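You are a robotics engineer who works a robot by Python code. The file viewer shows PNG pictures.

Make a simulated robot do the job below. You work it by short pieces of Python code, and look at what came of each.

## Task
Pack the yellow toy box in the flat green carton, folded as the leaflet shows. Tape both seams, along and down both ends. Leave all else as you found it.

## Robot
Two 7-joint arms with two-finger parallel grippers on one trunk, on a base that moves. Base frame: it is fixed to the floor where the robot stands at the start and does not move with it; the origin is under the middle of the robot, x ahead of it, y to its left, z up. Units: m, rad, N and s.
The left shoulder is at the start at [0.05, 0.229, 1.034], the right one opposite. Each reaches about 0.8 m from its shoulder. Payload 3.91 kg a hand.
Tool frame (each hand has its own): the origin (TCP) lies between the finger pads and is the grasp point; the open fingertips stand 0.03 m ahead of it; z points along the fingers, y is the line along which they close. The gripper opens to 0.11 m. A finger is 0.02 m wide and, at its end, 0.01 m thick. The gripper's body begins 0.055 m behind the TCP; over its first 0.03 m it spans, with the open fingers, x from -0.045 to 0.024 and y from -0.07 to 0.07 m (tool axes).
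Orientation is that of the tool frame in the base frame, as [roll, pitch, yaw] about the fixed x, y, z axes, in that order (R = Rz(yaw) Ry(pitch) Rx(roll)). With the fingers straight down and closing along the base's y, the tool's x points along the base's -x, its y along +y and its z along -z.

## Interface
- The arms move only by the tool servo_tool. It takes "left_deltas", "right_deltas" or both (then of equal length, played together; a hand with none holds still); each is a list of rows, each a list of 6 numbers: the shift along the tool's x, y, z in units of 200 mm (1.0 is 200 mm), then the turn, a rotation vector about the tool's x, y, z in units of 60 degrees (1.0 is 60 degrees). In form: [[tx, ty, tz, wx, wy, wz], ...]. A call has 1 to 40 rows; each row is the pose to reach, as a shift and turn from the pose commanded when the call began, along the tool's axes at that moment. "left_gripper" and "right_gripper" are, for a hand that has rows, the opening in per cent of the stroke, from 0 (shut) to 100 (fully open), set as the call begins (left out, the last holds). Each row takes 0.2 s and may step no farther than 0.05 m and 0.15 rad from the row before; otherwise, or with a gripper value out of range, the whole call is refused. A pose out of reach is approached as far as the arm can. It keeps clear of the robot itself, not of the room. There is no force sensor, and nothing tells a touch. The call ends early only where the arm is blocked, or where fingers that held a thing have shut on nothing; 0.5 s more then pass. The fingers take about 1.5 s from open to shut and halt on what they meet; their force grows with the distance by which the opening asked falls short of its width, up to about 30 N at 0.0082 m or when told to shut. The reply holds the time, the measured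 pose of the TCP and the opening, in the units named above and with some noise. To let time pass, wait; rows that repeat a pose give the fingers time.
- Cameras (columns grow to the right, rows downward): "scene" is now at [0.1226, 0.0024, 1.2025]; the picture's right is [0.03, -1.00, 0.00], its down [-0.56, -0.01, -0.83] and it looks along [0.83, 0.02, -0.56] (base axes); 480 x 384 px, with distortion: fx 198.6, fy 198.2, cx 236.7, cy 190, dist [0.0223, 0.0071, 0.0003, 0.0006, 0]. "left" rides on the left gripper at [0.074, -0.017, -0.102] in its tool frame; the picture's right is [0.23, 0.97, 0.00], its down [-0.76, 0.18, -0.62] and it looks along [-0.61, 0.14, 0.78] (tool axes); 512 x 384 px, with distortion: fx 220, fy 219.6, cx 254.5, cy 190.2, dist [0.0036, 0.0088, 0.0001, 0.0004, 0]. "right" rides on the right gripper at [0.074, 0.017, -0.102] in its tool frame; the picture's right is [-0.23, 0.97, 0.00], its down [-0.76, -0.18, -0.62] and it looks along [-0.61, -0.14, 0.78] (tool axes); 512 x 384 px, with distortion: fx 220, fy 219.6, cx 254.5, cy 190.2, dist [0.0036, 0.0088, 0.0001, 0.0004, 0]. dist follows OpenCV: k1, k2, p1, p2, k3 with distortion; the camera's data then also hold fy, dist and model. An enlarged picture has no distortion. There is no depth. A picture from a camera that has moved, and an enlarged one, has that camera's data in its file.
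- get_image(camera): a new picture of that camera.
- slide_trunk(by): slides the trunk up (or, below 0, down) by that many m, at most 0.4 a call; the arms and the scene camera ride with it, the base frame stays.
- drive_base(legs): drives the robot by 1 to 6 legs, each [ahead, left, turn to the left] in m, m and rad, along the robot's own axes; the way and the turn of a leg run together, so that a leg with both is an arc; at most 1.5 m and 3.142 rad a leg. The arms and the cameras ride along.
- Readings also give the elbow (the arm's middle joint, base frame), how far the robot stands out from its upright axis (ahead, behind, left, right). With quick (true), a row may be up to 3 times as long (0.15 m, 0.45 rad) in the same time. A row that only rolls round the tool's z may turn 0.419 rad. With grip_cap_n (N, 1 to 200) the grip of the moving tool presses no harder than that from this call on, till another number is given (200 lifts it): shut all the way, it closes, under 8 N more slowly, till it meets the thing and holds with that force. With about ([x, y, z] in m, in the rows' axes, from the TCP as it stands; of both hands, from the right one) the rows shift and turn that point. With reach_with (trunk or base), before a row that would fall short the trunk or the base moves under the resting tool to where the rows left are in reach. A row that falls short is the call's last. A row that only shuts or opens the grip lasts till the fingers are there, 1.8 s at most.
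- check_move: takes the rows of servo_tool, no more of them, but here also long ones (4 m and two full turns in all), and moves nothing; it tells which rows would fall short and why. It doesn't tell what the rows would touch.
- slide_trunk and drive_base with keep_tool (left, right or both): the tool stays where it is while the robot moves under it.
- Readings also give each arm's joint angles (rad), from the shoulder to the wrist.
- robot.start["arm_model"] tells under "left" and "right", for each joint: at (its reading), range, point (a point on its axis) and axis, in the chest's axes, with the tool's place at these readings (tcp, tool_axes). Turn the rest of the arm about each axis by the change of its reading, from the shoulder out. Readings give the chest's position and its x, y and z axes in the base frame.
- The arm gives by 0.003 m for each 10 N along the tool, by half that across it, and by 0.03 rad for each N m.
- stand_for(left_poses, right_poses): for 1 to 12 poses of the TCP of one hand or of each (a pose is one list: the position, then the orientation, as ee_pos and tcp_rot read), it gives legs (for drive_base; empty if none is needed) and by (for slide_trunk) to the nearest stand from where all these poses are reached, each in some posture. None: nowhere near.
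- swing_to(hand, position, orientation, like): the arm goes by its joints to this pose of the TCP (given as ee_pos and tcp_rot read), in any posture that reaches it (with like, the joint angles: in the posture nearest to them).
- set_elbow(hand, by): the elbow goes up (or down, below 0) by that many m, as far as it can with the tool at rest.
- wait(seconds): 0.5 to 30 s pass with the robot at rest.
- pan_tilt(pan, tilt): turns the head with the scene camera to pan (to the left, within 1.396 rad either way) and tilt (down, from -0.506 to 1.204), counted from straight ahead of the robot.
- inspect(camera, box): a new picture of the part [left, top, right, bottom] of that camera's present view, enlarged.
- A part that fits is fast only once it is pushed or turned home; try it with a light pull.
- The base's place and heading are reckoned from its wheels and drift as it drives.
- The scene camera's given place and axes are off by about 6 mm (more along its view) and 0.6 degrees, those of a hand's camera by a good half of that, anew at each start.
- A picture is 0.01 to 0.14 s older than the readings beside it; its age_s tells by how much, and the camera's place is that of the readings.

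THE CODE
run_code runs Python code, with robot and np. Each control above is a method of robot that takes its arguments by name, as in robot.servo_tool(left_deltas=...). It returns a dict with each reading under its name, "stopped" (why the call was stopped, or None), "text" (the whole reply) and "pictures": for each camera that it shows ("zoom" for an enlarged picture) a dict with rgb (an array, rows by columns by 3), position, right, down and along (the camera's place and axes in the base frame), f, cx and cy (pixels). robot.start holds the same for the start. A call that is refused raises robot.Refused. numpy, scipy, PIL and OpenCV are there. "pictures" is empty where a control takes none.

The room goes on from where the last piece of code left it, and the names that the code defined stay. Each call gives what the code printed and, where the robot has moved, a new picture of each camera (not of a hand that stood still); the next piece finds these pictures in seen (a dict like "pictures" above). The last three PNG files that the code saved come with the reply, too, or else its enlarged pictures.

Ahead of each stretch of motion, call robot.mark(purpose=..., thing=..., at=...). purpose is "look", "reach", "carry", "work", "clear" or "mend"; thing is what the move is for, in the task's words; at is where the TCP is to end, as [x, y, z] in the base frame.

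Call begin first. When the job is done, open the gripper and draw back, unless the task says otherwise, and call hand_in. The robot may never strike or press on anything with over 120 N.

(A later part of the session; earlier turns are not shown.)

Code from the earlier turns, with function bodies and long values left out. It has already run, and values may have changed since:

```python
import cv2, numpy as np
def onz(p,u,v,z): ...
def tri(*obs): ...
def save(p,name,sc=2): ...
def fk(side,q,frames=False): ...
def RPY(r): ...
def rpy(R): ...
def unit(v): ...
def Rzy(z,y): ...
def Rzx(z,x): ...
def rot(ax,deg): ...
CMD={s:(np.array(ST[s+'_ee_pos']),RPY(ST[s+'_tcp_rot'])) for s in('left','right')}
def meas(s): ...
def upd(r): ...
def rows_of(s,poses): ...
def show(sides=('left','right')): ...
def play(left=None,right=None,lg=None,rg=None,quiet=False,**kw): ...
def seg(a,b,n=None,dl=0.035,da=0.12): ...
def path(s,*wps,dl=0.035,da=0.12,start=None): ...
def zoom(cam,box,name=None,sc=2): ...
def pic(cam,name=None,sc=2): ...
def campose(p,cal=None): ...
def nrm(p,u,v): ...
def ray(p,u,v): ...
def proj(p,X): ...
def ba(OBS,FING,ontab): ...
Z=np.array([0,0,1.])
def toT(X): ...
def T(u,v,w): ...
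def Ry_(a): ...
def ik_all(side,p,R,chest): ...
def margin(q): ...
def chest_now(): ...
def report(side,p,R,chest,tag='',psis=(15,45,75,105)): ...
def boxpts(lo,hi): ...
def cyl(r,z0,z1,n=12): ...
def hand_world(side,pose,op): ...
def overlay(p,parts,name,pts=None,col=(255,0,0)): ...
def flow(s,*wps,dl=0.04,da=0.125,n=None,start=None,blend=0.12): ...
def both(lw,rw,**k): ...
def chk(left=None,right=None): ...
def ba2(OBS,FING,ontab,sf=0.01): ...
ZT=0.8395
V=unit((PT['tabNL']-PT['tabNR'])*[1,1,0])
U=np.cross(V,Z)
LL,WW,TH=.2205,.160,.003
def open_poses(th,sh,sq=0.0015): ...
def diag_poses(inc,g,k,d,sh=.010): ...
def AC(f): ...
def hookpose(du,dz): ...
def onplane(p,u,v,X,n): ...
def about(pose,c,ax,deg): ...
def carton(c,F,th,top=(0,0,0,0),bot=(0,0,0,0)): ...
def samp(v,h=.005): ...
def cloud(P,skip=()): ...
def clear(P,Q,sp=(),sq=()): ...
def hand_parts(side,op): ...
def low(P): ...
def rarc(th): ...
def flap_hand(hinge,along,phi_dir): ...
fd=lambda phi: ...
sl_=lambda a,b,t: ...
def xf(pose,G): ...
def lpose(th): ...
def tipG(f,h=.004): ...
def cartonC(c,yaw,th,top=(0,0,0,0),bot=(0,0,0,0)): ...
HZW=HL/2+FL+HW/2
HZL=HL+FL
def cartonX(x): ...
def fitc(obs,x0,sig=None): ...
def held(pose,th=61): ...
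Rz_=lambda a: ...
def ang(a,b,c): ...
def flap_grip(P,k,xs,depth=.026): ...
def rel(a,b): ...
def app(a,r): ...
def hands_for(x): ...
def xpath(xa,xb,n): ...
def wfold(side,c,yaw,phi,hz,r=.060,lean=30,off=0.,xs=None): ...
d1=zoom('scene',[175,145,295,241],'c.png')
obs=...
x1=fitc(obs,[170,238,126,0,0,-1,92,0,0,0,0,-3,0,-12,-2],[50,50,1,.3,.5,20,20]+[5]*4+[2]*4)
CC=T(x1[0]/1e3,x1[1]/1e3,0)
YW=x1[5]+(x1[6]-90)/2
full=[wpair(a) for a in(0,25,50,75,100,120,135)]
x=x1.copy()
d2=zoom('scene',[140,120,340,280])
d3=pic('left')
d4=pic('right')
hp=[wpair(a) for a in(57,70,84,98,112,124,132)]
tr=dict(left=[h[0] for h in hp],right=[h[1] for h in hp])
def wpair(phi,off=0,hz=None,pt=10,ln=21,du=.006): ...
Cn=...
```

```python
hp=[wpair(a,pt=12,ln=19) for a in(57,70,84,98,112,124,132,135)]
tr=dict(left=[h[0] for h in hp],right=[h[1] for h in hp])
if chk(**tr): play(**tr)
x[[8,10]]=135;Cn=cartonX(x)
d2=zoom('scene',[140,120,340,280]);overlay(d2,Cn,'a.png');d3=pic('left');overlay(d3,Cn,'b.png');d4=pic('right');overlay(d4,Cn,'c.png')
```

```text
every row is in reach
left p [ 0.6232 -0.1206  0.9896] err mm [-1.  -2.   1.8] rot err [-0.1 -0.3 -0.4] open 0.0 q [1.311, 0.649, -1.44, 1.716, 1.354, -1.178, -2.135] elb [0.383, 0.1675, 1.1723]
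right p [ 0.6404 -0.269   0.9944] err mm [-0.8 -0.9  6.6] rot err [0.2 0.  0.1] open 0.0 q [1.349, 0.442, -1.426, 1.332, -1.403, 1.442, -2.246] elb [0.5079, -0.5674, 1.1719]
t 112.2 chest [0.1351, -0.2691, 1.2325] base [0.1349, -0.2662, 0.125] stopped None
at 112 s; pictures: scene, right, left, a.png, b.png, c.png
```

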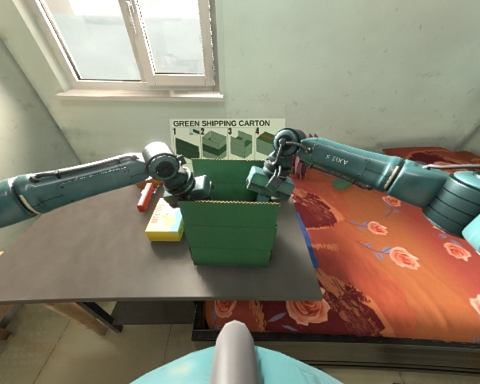

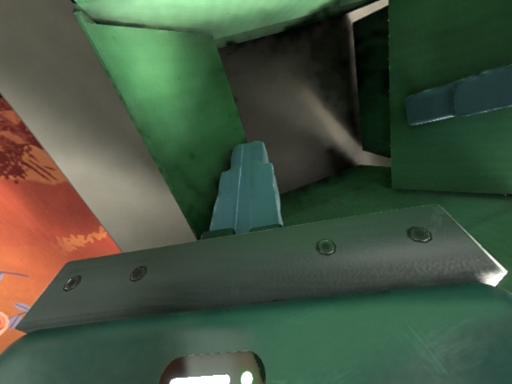

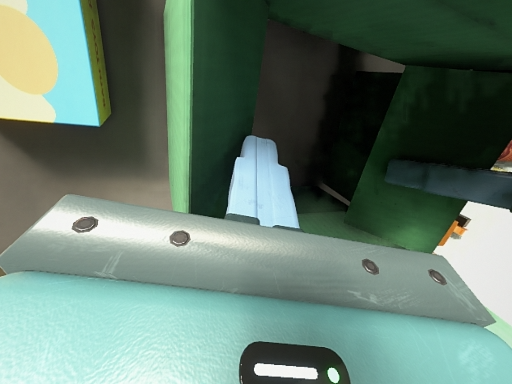

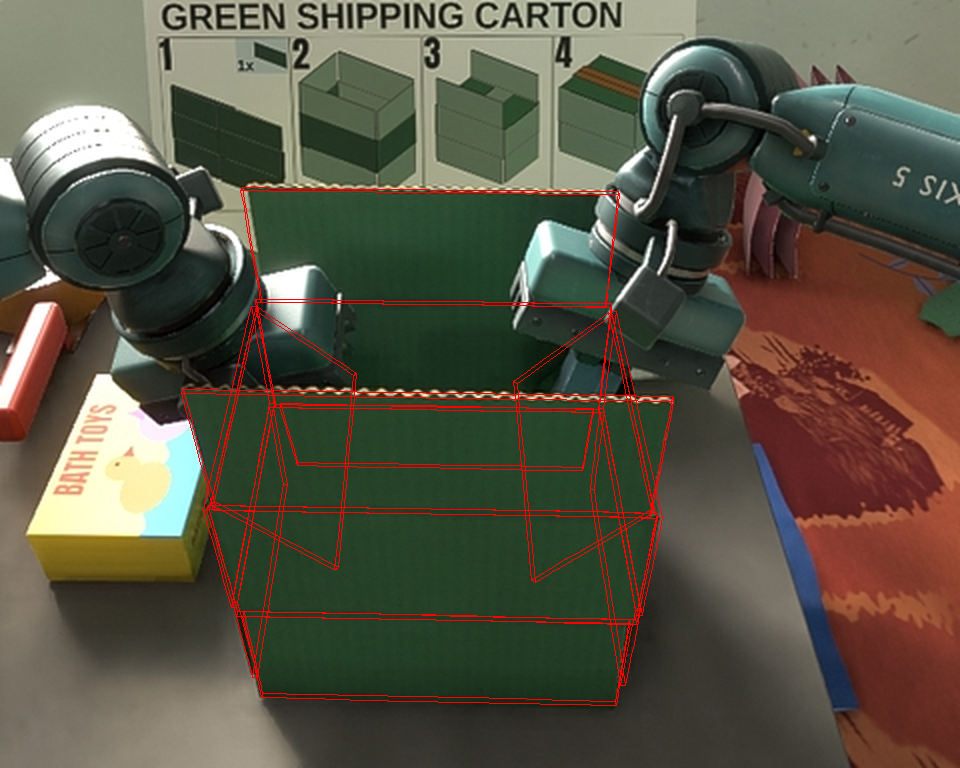

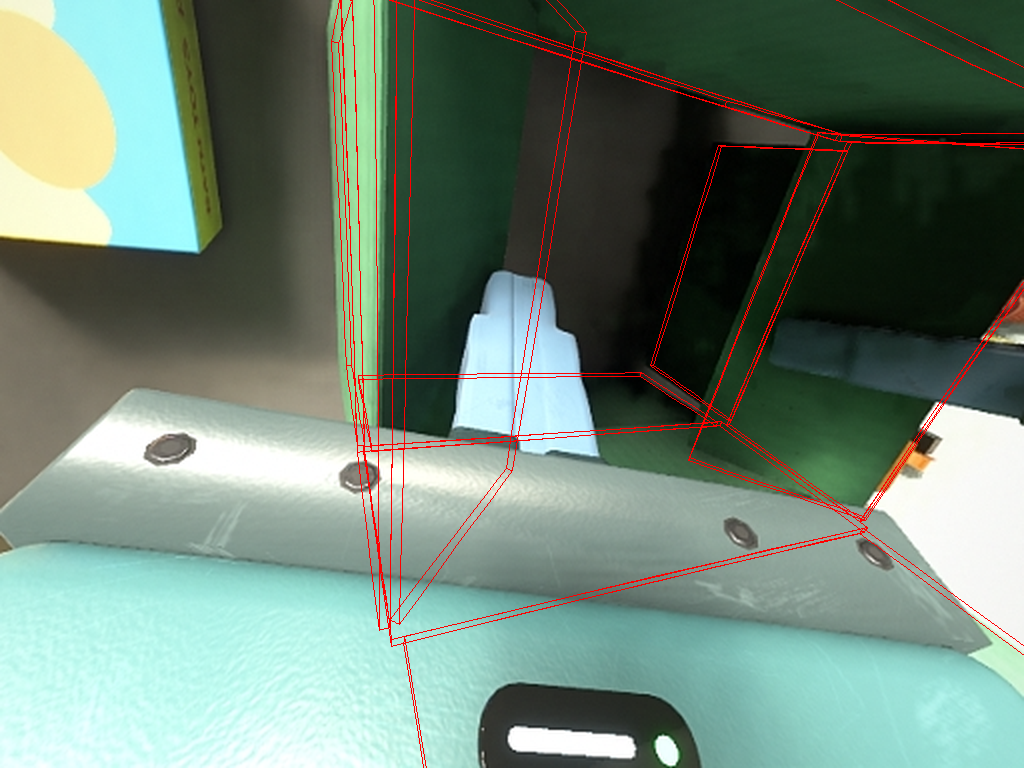

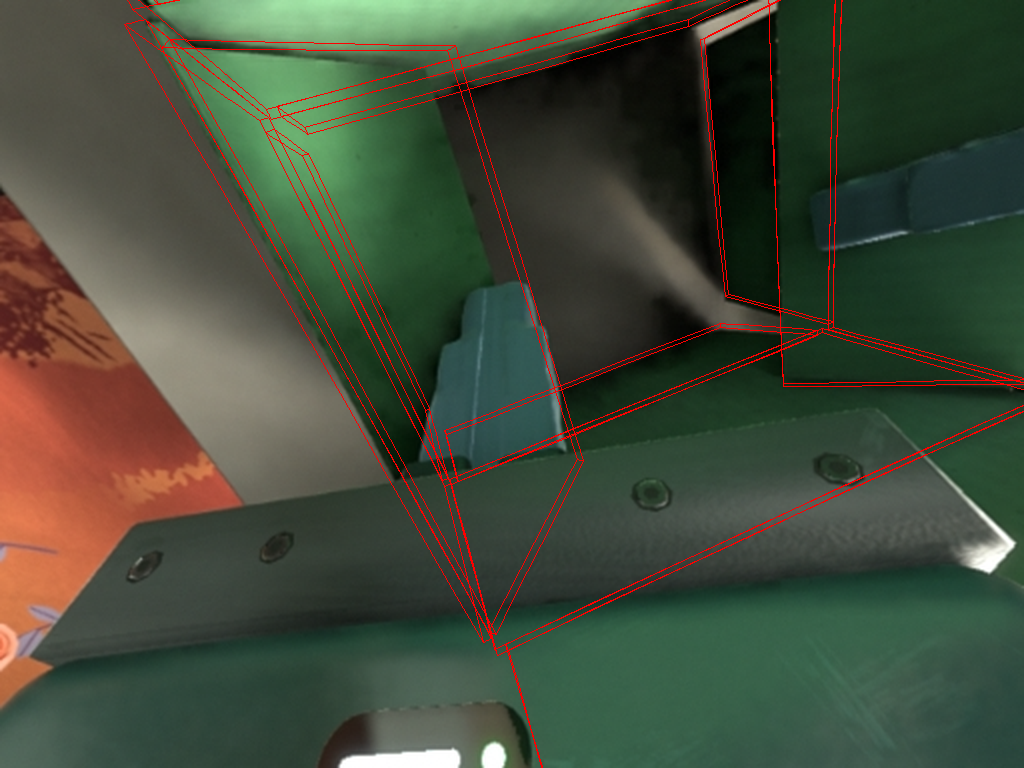

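```python
hp=[wpair(a,pt=12,ln=19) for a in(128,116,102,88,76,68)]
tr=dict(left=[h[0] for h in hp],right=[h[1] for h in hp])
robot.mark(purpose='clear',thing='flat green carton',at=hp[-1][0][0].tolist())
play(**tr)
x[[8,10]]=90;Cn=cartonX(x)
d2=zoom('scene',[140,120,340,280]);overlay(d2,Cn,'a.png');d3=pic('left');overlay(d3,Cn,'b.png');d4=pic('right');overlay(d4,Cn,'c.png')
```

```text
left p [ 0.63   -0.1176  1.058 ] err mm [1.1 0.5 1.5] rot err [-0.2  0.   0. ] open 0.0 q [1.356, 0.644, -1.29, 1.587, 1.682, -1.316, -2.267] elb [0.3832, 0.1661, 1.1825]
right p [ 0.635  -0.2708  1.0601] err mm [-1.5 -2.3  3.6] rot err [-0.1 -0.2  0.1] open 0.0 q [1.384, 0.586, -1.323, 1.578, -1.421, 1.333, -2.182] elb [0.4939, -0.6113, 1.1883]
t 113.9 chest [0.1358, -0.2691, 1.2325] base [0.1349, -0.2663, 0.125] stopped None
at 114 s; pictures: scene, right, left, a.png, b.png, c.png
```

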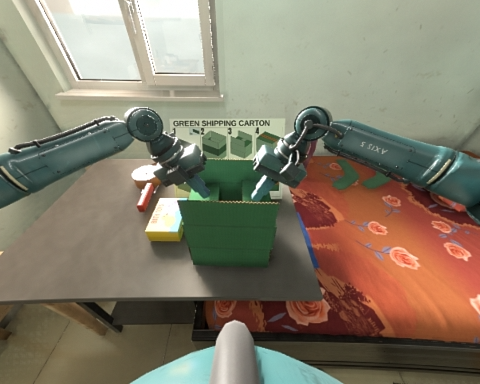

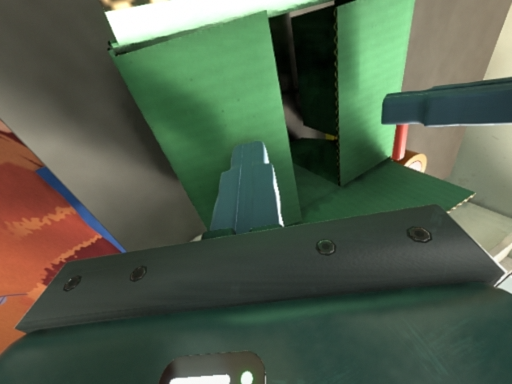

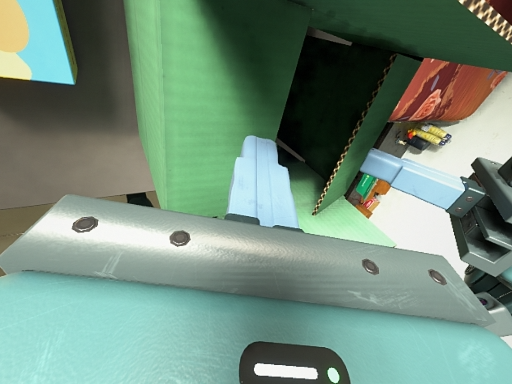

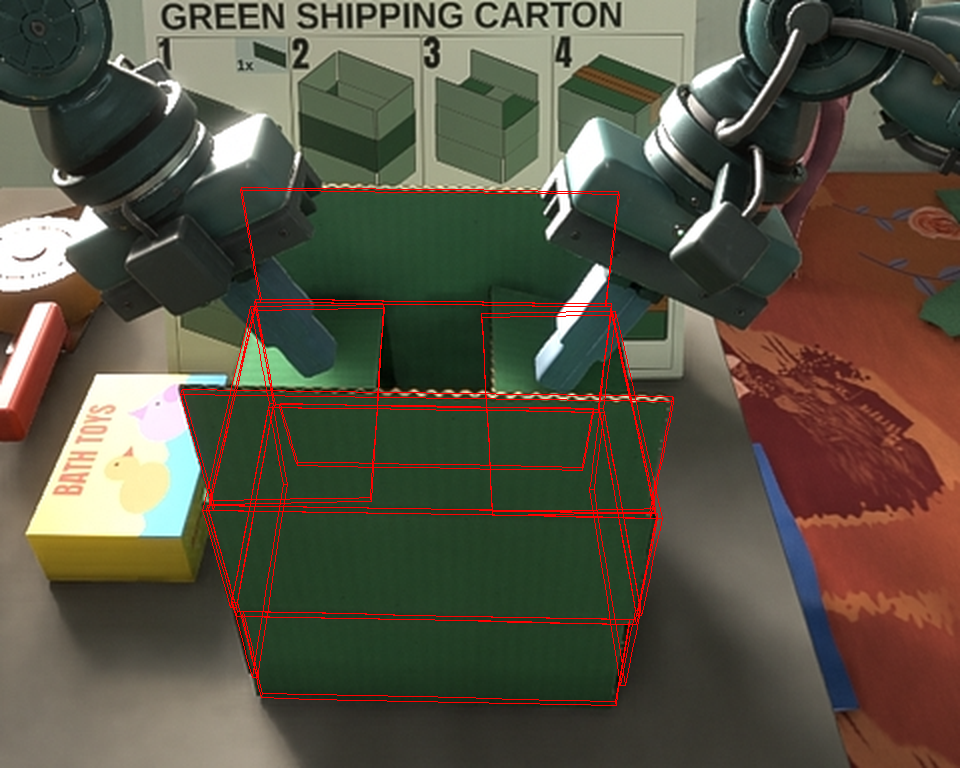

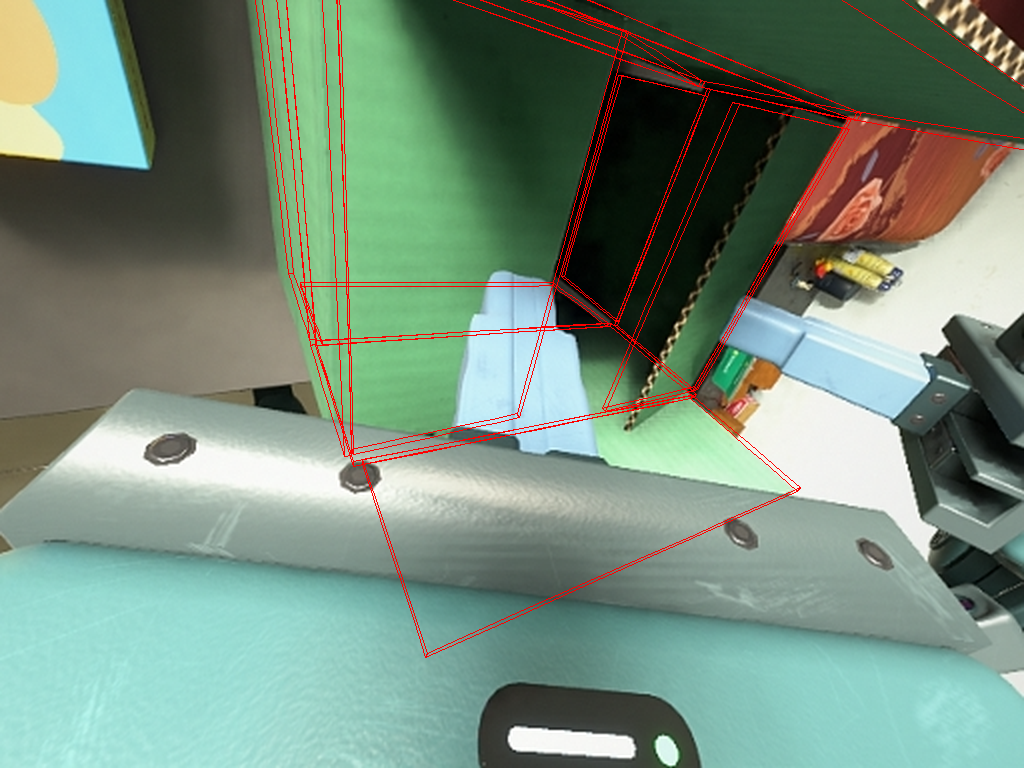

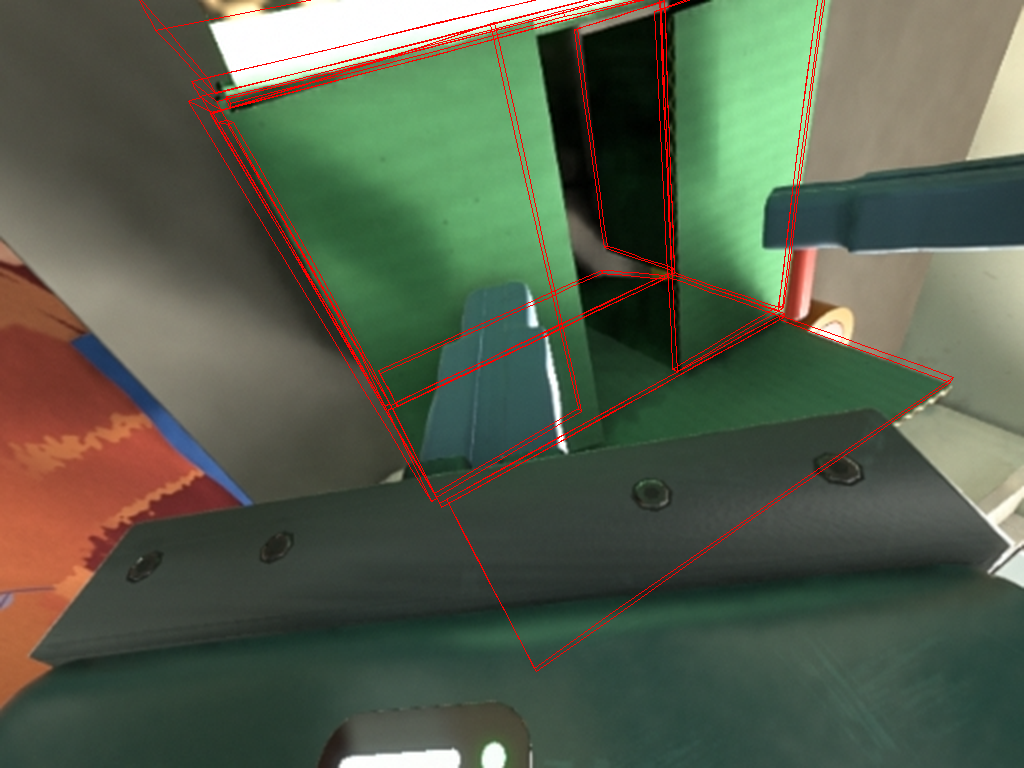

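```python
def cframe(yaw): Ry=rot(Z,yaw);return Ry@U,Ry@V
def lfar(phi,off=0,r=.068,dv=.070,hz=None):
    u,v=cframe(YL);a=np.radians(phi);l=np.radians(30)
    f=Z*np.cos(a)-u*np.sin(a);n=u*np.cos(a)+Z*np.sin(a)
    R=Rzx(-Z*np.cos(l)-v*np.sin(l),u);inner=-v*np.cos(l)+Z*np.sin(l)
    X=CC+u*WW/2+v*dv+Z*(hz or HZL)+f*r+n*(TH+off)     # contact: the low corner of the tip on the near side
    return (X+inner*.008+u*.0095-R[:,2]*.0295,R)
OPR=.04
def rnear(phi,off=0,r=.068,dv=.065,hz=None,pitch=25):
    u,v=cframe(YL);a=np.radians(phi)
    f=Z*np.cos(a)+u*np.sin(a);n=-u*np.cos(a)+Z*np.sin(a)
    R=rot(v,pitch)@Rzx(u,Z)
    X=CC-u*WW/2+v*dv+Z*(hz or HZL)+f*r+n*(TH+off)
    return (X-R@[-.0095,0,.03],R)
YL=-1.5
for phi in(0,90): report('right',*rnear(phi,.02*(phi==0)),chest_now(),'near %d'%phi);report('left',*lfar(phi,.015*(phi==0)),chest_now(),'far %d'%phi)
print(toT(rnear(0,.02)[0]-rnear(0)[1][:,2]*.19),toT(chest_now()[0]))
S3=pic('scene');print('cam',toT(S3['position']))
for w in(.36,.40,.44): print(w,toT(onz(S3,470,642,ZT+w)),toT(onz(S3,470,692,ZT+w)))
```

```text
near 0 right br 0 ..................+++++++..........................++++++++++ [ 2.  -1.  -1.6 -2.5] | [ 2.  -0.6 -2.  -2.2] | [ 2.  -0.1 -2.2 -1.8] | [ 2.   0.4 -2.1 -1.2]
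near 0 right br 1 ..................+++++++..........................++++++++++ [2.  2.2 1.6 0.6] | [2.  2.5 2.  0.9] | [2.  3.  2.2 1.4] | [ 2.  -2.7  2.1  1.9]
far 0 left br 0 .............+++++++++++######################+++++++++...... [ 0.9  0.9 -1.9 -2.7] | [ 0.9  1.4 -1.7 -2.6] | [ 0.9  1.8 -1.5 -2.6] | [ 0.9  2.3 -1.3 -2.7]
far 0 left br 1 .............+++++++++++##############################++++... [ 0.9 -2.3  1.9  0.4] | [ 0.9 -1.8  1.7  0.5] | [ 0.9 -1.3  1.5  0.5] | [ 0.9 -0.8  1.3  0.4]
near 90 right br 0 ................+++++++++#########+++++++++++++#########+++++ [ 1.8 -0.9 -1.3 -2.5] | [ 1.8 -0.6 -1.6 -2.1] | [ 1.8 -0.2 -1.8 -1.8] | [ 1.8  0.2 -1.8 -1.3]
near 90 right br 1 ................+++++++++##+++++.................+++++##+++++ [1.8 2.3 1.3 0.7] | [1.8 2.6 1.6 1. ] | [1.8 2.9 1.8 1.4] | [ 1.8 -2.9  1.8  1.8]
far 90 left br 0 .................+++++++#############################+++..... [ 1.5  0.9 -2.  -2.6] | [ 1.5  1.3 -1.7 -2.4] | [ 1.5  1.7 -1.3 -2.4] | [ 1.5  2.2 -1.  -2.5]
far 90 left br 1 .................+++++++#############################++++.... [ 1.5 -2.3  2.   0.6] | [ 1.5 -1.8  1.7  0.7] | [ 1.5 -1.4  1.3  0.8] | [ 1.5 -1.   1.   0.6]
[-0.1263  0.3111  0.3416] [-0.3321  0.222   0.393 ]
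cam [-0.2144  0.2226  0.5503]
0.36 [-0.1537  0.2221  0.36  ] [-0.1694  0.222   0.36  ]
0.4 [-0.1649  0.2218  0.4   ] [-0.1772  0.2217  0.4   ]
0.44 [-0.1761  0.2215  0.44  ] [-0.185   0.2214  0.44  ]
at 114 s; pictures: none, as the robot has not moved
```

```python
def lfold(side,phi,off=0,r=.056,dv=.055,hz=None,lean=42):
    s=1 if side=='left' else -1;u0,v0=cframe(YL);u,v=s*u0,s*v0;a=np.radians(phi);l=np.radians(lean)
    f=Z*np.cos(a)-u*np.sin(a);n=u*np.cos(a)+Z*np.sin(a)
    R=Rzx(-Z*np.cos(l)-v*np.sin(l),u);inner=-v*np.cos(l)+Z*np.sin(l)
    X=CC+u*WW/2+v0*dv+Z*(hz or HZL)+f*r+n*(TH+off)
    return (X+inner*.008+u*.0095-R[:,2]*.0295,R)
x[[8,10]]=(78,90);Cn=cartonX(x);tr={}
for s in('left','right'):
    p0=CMD[s];pe=lfold(s,0,.016);sg=1 if s=='left' else -1
    w1=(p0[0]+Z*.085+U*.02*sg,sl_(p0[1],pe[1],.4));w2=(pe[0]+Z*.058,pe[1])
    tr[s]=flow(s,w1,w2,pe,n=10,blend=.1)
    print([clear(hand_world(s,p,0),Cn) for p in tr[s]])
fold={s:[lfold(s,0,.003)]+[lfold(s,a) for a in(8,20,34,48,62,75,84,88)] for s in tr}
print([clear(hand_world('left',a,0),hand_world('right',b,0)) for a,b in zip(tr['left']+fold['left'],tr['right']+fold['right'])])
ok=chk(**{s:tr[s]+fold[s] for s in tr})
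```

```text
['26 f-tip/t3', '52 f-tip/t3', '52 f-tip/t2', '44 f-tip/t2', '30 f-tip/t2', '28 f-tip/t2', '28 f-tip/t2', '16 f-tip/t2', '13 f-/t2', '13 f+/t2']
['20 f-tip/t1', '52 f-tip/t1', '46 f-tip/t0', '35 f-tip/t0', '25 f-tip/t0', '26 f-tip/t0', '29 f-tip/t0', '22 f-tip/t0', '15 f-/t0', '6 rail/t0']
['>60', '>60', '>60', '>60', '>60', '>60', '>60', '>60', '>60', '>60', '>60', '>60', '>60', '>60', '54 rail/rail', '39 rail/rail', '30 rail/rail', '27 rail/rail', '26 rail/rail']
every row is in reach
at 114 s; pictures: scene
```

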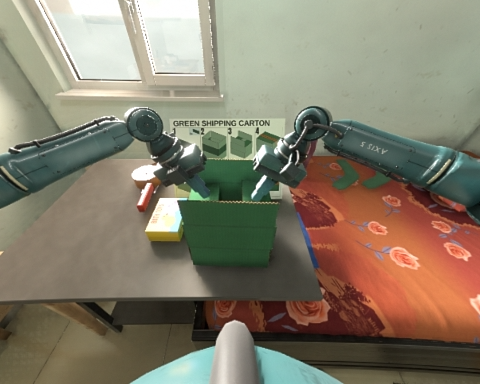

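```python
ln=lambda a:34+8*a/90
for s in('left','right'):
    p0=CMD[s];pe=lfold(s,0,.016,lean=34);sg=1 if s=='left' else -1
    w1=(p0[0]+Z*.075+U*.02*sg,sl_(p0[1],pe[1],.4));w2=(pe[0]+Z*.052,pe[1])
    tr[s]=flow(s,w1,w2,pe,n=9,blend=.1)
    print([clear(hand_world(s,p,0),Cn) for p in tr[s]])
robot.mark(purpose='reach',thing='flat green carton',at=tr['left'][-1][0].tolist())
play(**tr)
d2=zoom('scene',[140,120,340,280]);overlay(d2,Cn,'a.png');d3=pic('left');overlay(d3,Cn,'b.png');d4=pic('right');overlay(d4,Cn,'c.png')
```

```text
['27 f-tip/t3', '54 f-tip/t3', '48 f-tip/t2', '31 f-tip/t2', '19 f-tip/t2', '22 f-tip/t2', '16 f-tip/t2', '13 f-/t2', '13 f-/t2']
['21 f-tip/t1', '51 f+tip/t0', '39 f-tip/t0', '23 f-tip/t0', '17 f-tip/t0', '21 f-tip/t0', '22 f-tip/t0', '15 f-/t0', '15 f+/t0']
left p [ 0.7361 -0.1186  1.097 ] err mm [1.4 0.1 0.6] rot err [-0.1 -0.1  0. ] open 0.0 q [1.47, 0.321, -1.22, 0.873, 1.813, -1.466, -2.644] elb [0.4427, 0.0807, 1.2064]
right p [ 0.521  -0.1604  1.0981] err mm [ 0.5 -2.   1.7] rot err [0.1 0.1 0. ] open 0.0 q [1.456, 0.417, -1.361, 1.888, -1.567, 1.166, -1.663] elb [0.5142, -0.561, 1.1989]
t 116.1 chest [0.1357, -0.2697, 1.2304] base [0.1349, -0.2662, 0.125] stopped None
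at 116 s; pictures: scene, right, left, a.png, b.png, c.png
```

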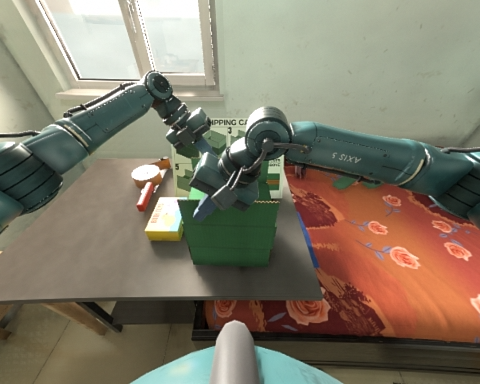

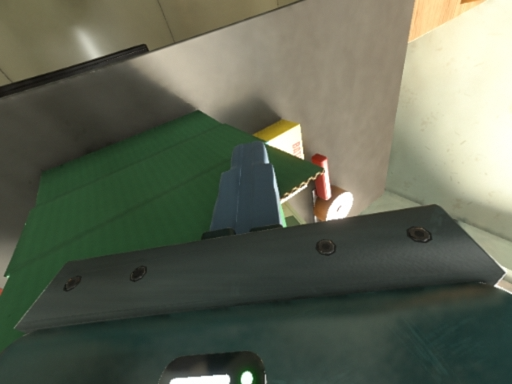

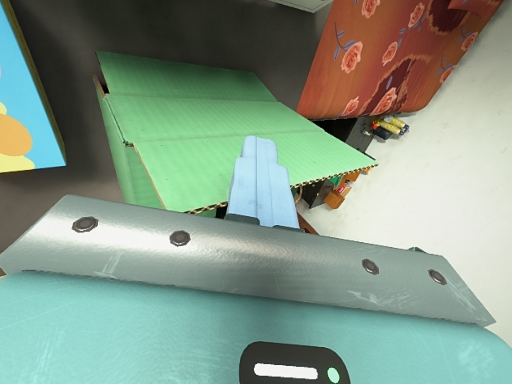

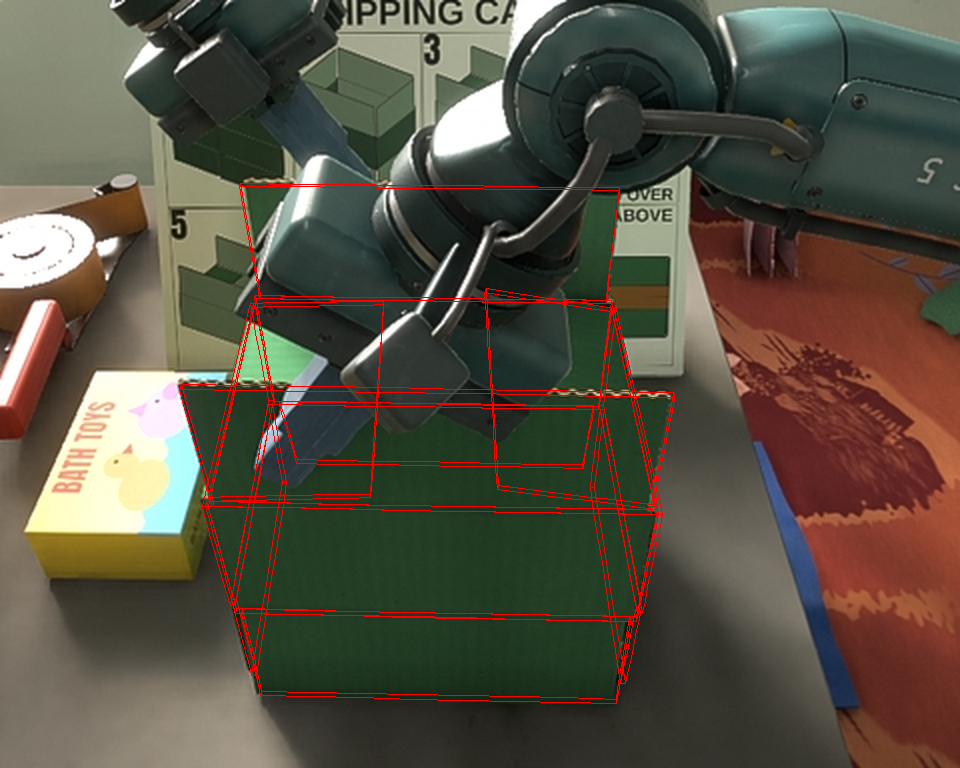

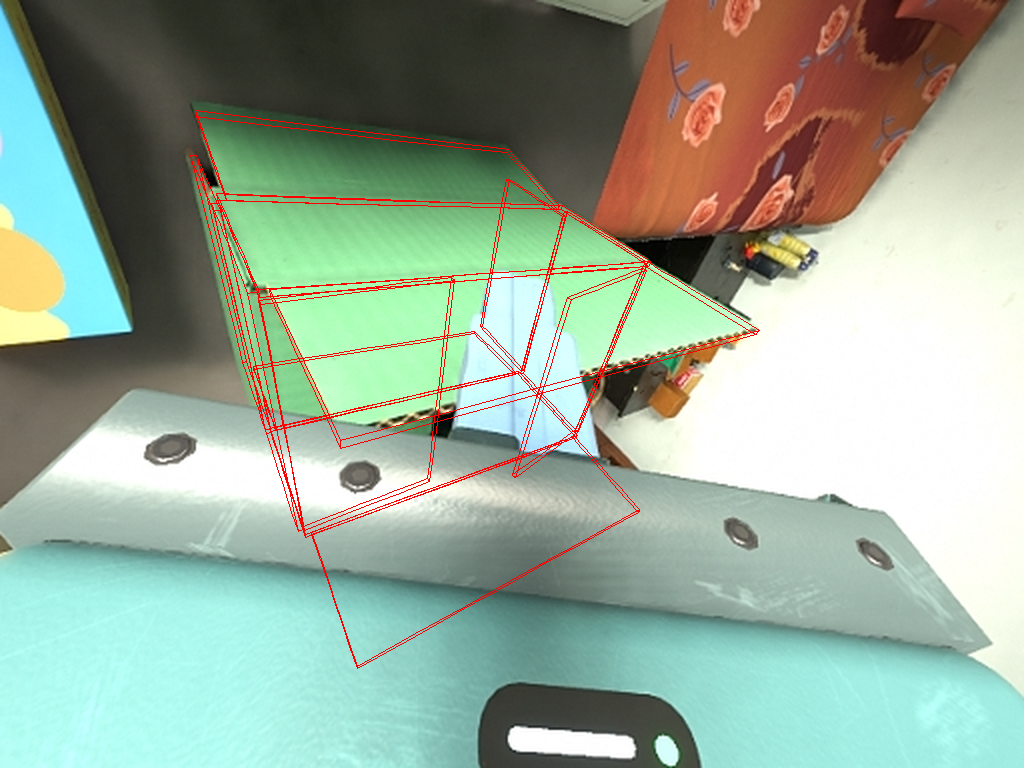

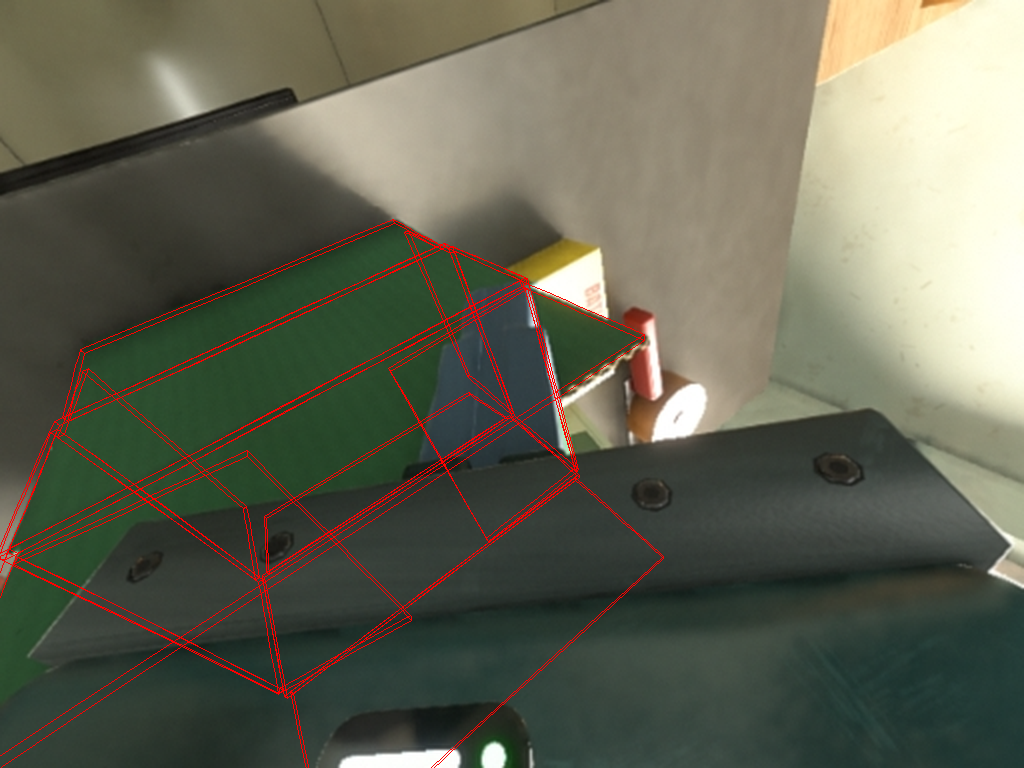

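```python
d1=zoom('scene',[235,165,295,213]);overlay(d1,{'a':Cn['t1']},'a.png')
d5=zoom('scene',[175,160,235,208]);overlay(d5,{'a':Cn['t3']},'b.png')
d6=zoom('left',[270,140,390,230],'c.png')
```

```text
at 116 s; pictures: a.png, b.png, c.png
```

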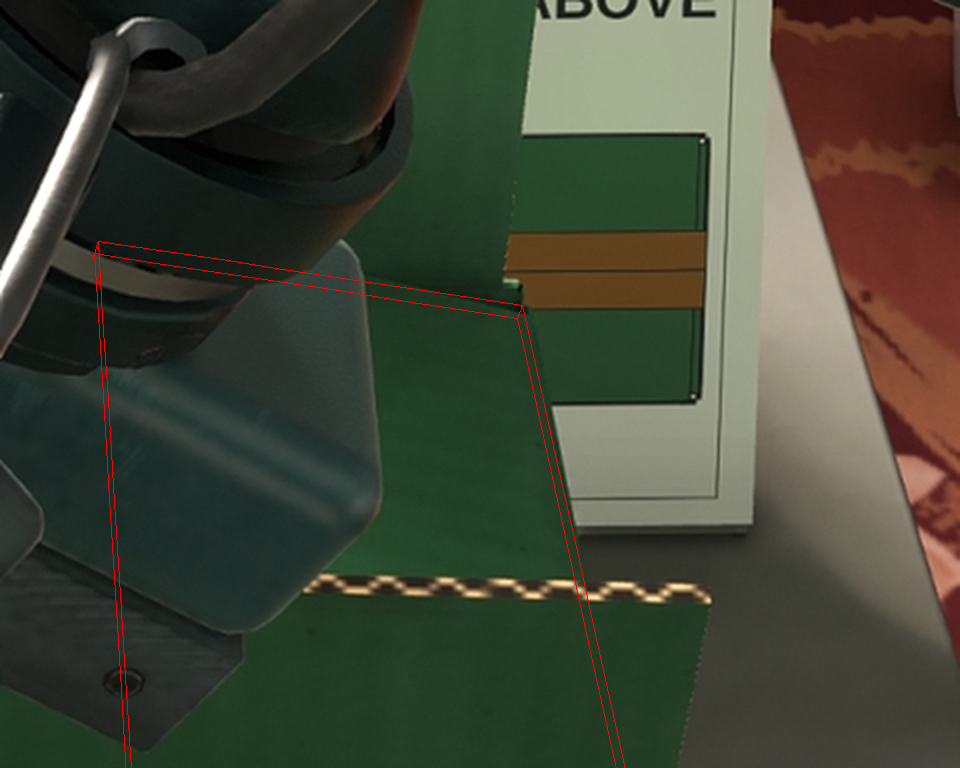

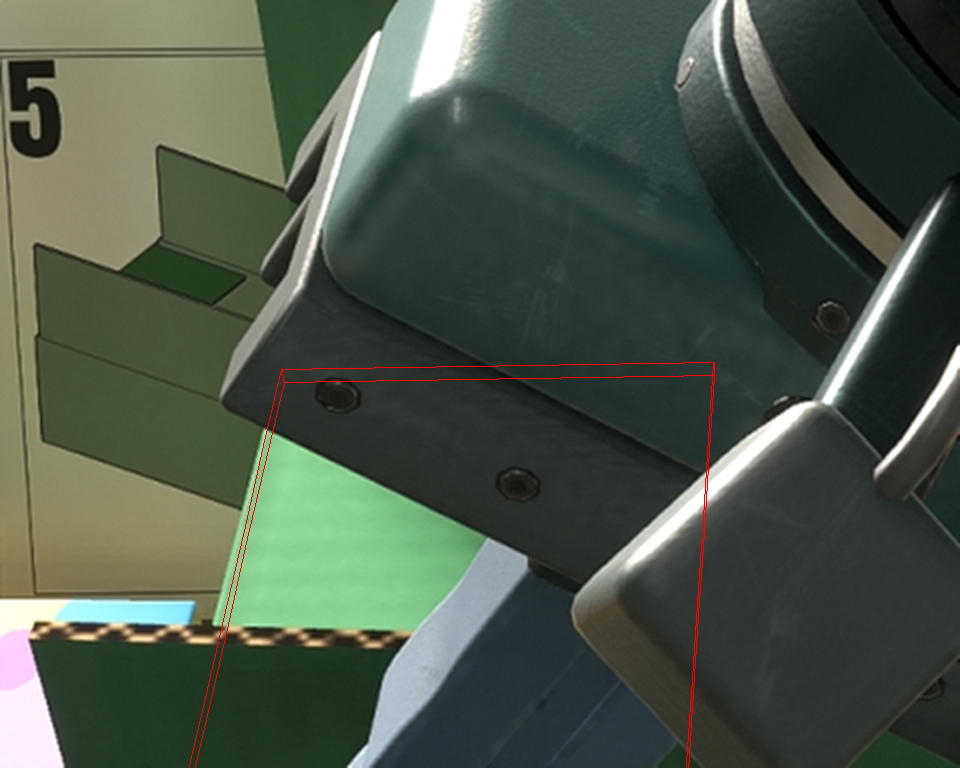

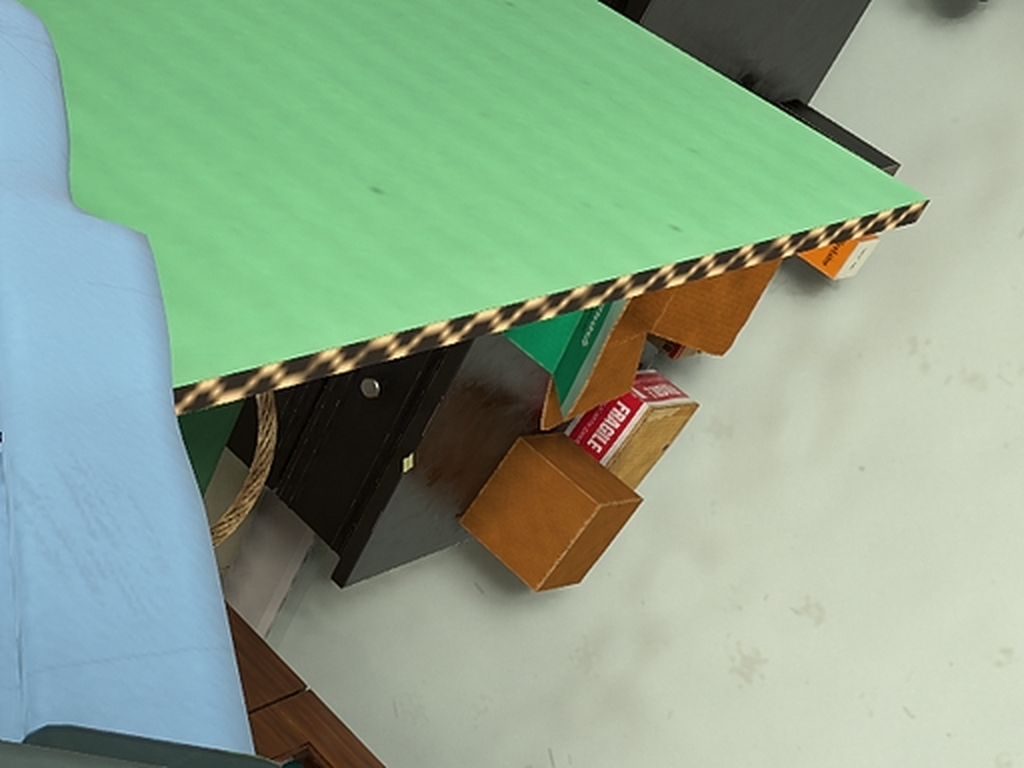

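```python
def lpair(angs,**k): return {s:[lfold(s,max(a,0),off=.003*(a<0),lean=ln(max(a,0)),**k) for a in angs] for s in('left','right')}
robot.mark(purpose='work',thing='flat green carton',at=lfold('left',88)[0].tolist())
play(**lpair([-1,8,17,22]))
x[[7,9]]=22;Cn=cartonX(x)
d2=zoom('scene',[140,120,340,280]);overlay(d2,Cn,'a.png');d3=pic('left');overlay(d3,Cn,'b.png');d4=pic('right');overlay(d4,Cn,'c.png')
```

```text
left p [ 0.7065 -0.1192  1.0953] err mm [8.9 2.  2.2] rot err [-0.2 -2.   1.4] open 0.0 q [1.41, 0.468, -1.21, 1.159, 1.81, -1.367, -2.522] elb [0.4213, 0.118, 1.1914]
right p [ 0.5459 -0.1561  1.0987] err mm [-11.7  -0.1   5.6] rot err [0.2 1.4 1.5] open 0.0 q [1.422, 0.405, -1.339, 1.777, -1.506, 1.154, -1.805] elb [0.5152, -0.5573, 1.1952]
t 117.1 chest [0.1354, -0.2698, 1.2336] base [0.135, -0.2663, 0.125] stopped None
at 117 s; pictures: scene, right, left, a.png, b.png, c.png
```

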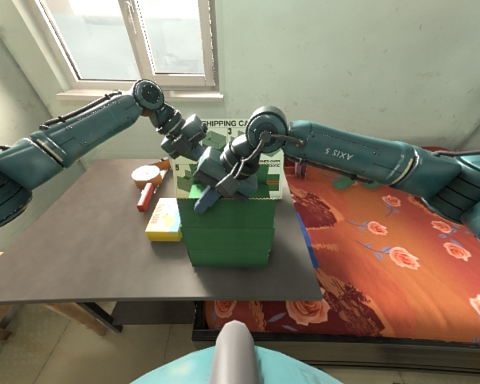

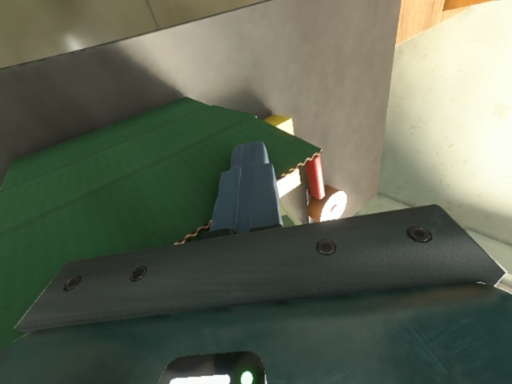

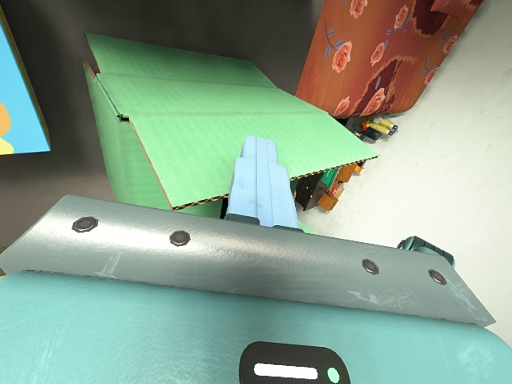

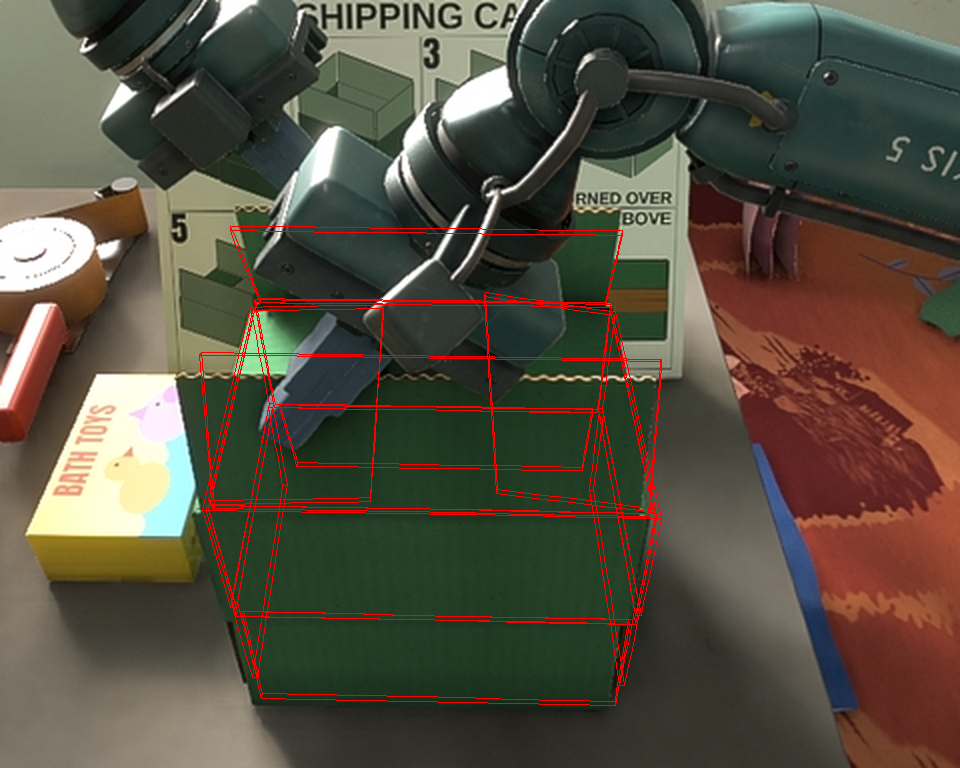

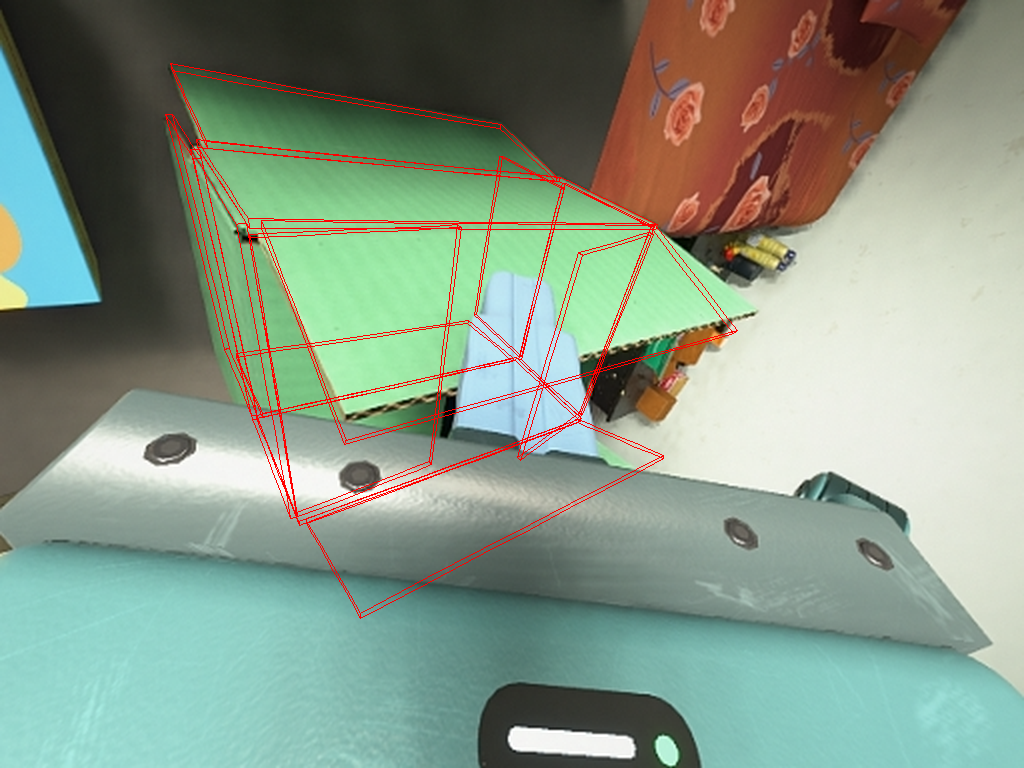

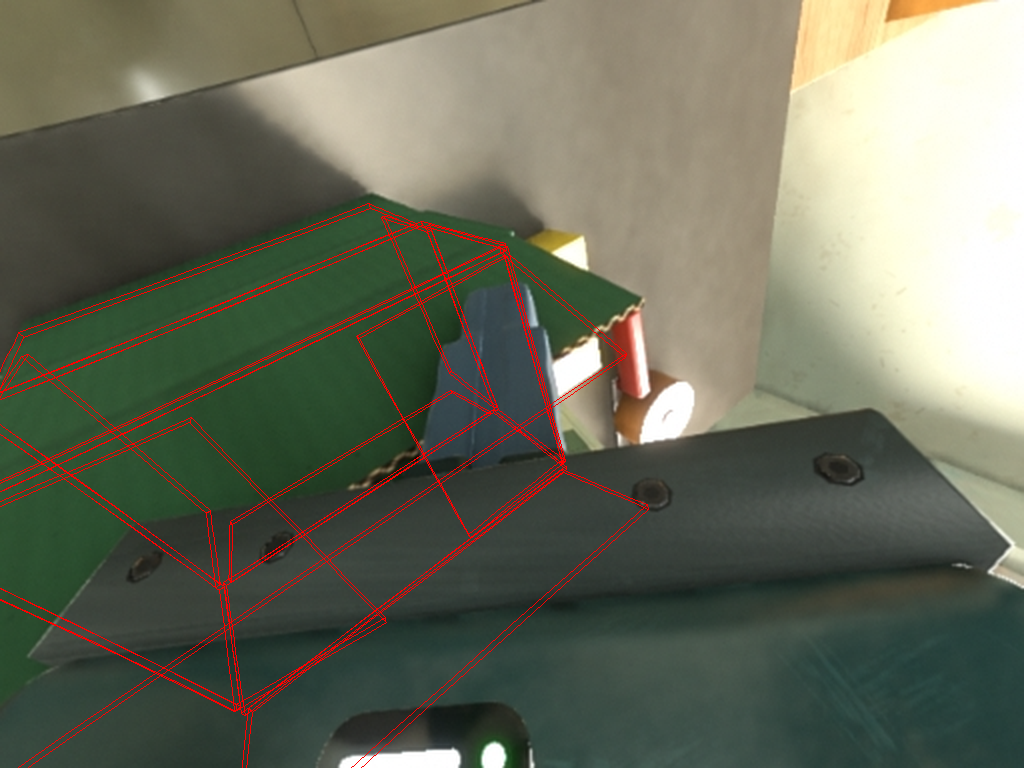

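```python
robot.mark(purpose='mend',thing='flat green carton',at=wpair(135)[0][0].tolist())
tr={s:[lfold(s,12,lean=35),lfold(s,2,lean=34),lfold(s,0,.008,lean=34)] for s in('left','right')}
def wdeep(side,phi,off=0,r=.046,hz=None,lean=2,pt=11,du=.005):
    s=1 if side=='left' else -1;u0,v0=cframe(YW);u,o=s*u0,s*v0;a=np.radians(phi);l=np.radians(lean)
    f=Z*np.cos(a)-o*np.sin(a);n=o*np.cos(a)+Z*np.sin(a)
    R=Rzx(-Z*np.cos(l)-o*np.sin(l),u);inner=-o*np.cos(l)+Z*np.sin(l)
    X=CC+o*LL/2+Z*(hz or HZW)+f*r+n*(TH+.003+off)+u*du
    return about((X+inner*.0075-R[:,2]*.027,R),X,v0,-s*pt)
x[[7,9]]=2;Cn=cartonX(x)
for s in tr:
    p0=tr[s][-1];pe=wdeep(s,85,.022,lean=8)
    w1=(p0[0]+Z*.055,sl_(p0[1],pe[1],.15));w2=(pe[0]+Z*.08,sl_(p0[1],pe[1],.9))
    tr[s]+=flow(s,w1,w2,pe,n=9,blend=.1,start=p0)
    print([clear(hand_world(s,p,0),Cn) for p in tr[s]])
for phi in(120,145,160):
    x[[8,10]]=phi;C2=cartonX(x);a,b=wdeep('left',phi),wdeep('right',phi)
    print(phi,clear(hand_world('left',a,0),C2,sq=('t3',)),clear(hand_world('right',b,0),C2,sq=('t1',)),clear(hand_world('left',a,0),hand_world('right',b,0)))
if chk(**{s:tr[s]+[wdeep(s,a) for a in(100,130,160)] for s in tr}): play(**tr)
d2=zoom('scene',[160,130,320,258]);overlay(d2,Cn,'a.png');d3=pic('left');overlay(d3,Cn,'b.png');d4=pic('right');overlay(d4,Cn,'c.png')
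```

```text
['0 f+/t2', '0 f+tip/t2', '9 f-tip/t2', '9 f-tip/t2', '21 f-tip/t2', '27 f-tip/t2', '31 f-tip/t2', '50 f-tip/t2', '>60', '>60', '34 f-tip/t3', '23 f-tip/t3']
['0 f+tip/t0', '0 f-tip/t0', '10 f-tip/t0', '11 f-tip/t0', '23 f-tip/t0', '26 f-tip/t0', '29 f-tip/t0', '44 f-tip/t0', '>60', '59 f+tip/t1', '24 f+tip/t1', '12 f+tip/t1']
120 13 bump/t0 15 bump/t2 13 rail/rail
145 10 bump/t0 12 bump/t2 36 rail/rail
160 8 bump/t0 10 bump/t2 56 rail/rail
every row is in reach
left p [ 0.6258 -0.1306  1.0674] err mm [0.7 0.  0.5] rot err [-0.3 -0.  -0.2] open 0.0 q [1.552, 0.532, -1.484, 1.682, 1.45, -1.438, -2.011] elb [0.4151, 0.137, 1.2314]
right p [ 0.6383 -0.2587  1.0671] err mm [-2.1 -2.6  0.2] rot err [-0.   0.1  0.1] open 0.0 q [1.543, 0.335, -1.457, 1.3, -1.386, 1.651, -2.14] elb [0.522, -0.5369, 1.2238]
t 119.9 chest [0.1358, -0.269, 1.2321] base [0.1349, -0.2662, 0.125] stopped None
at 120 s; pictures: scene, right, left, a.png, b.png, c.png
```

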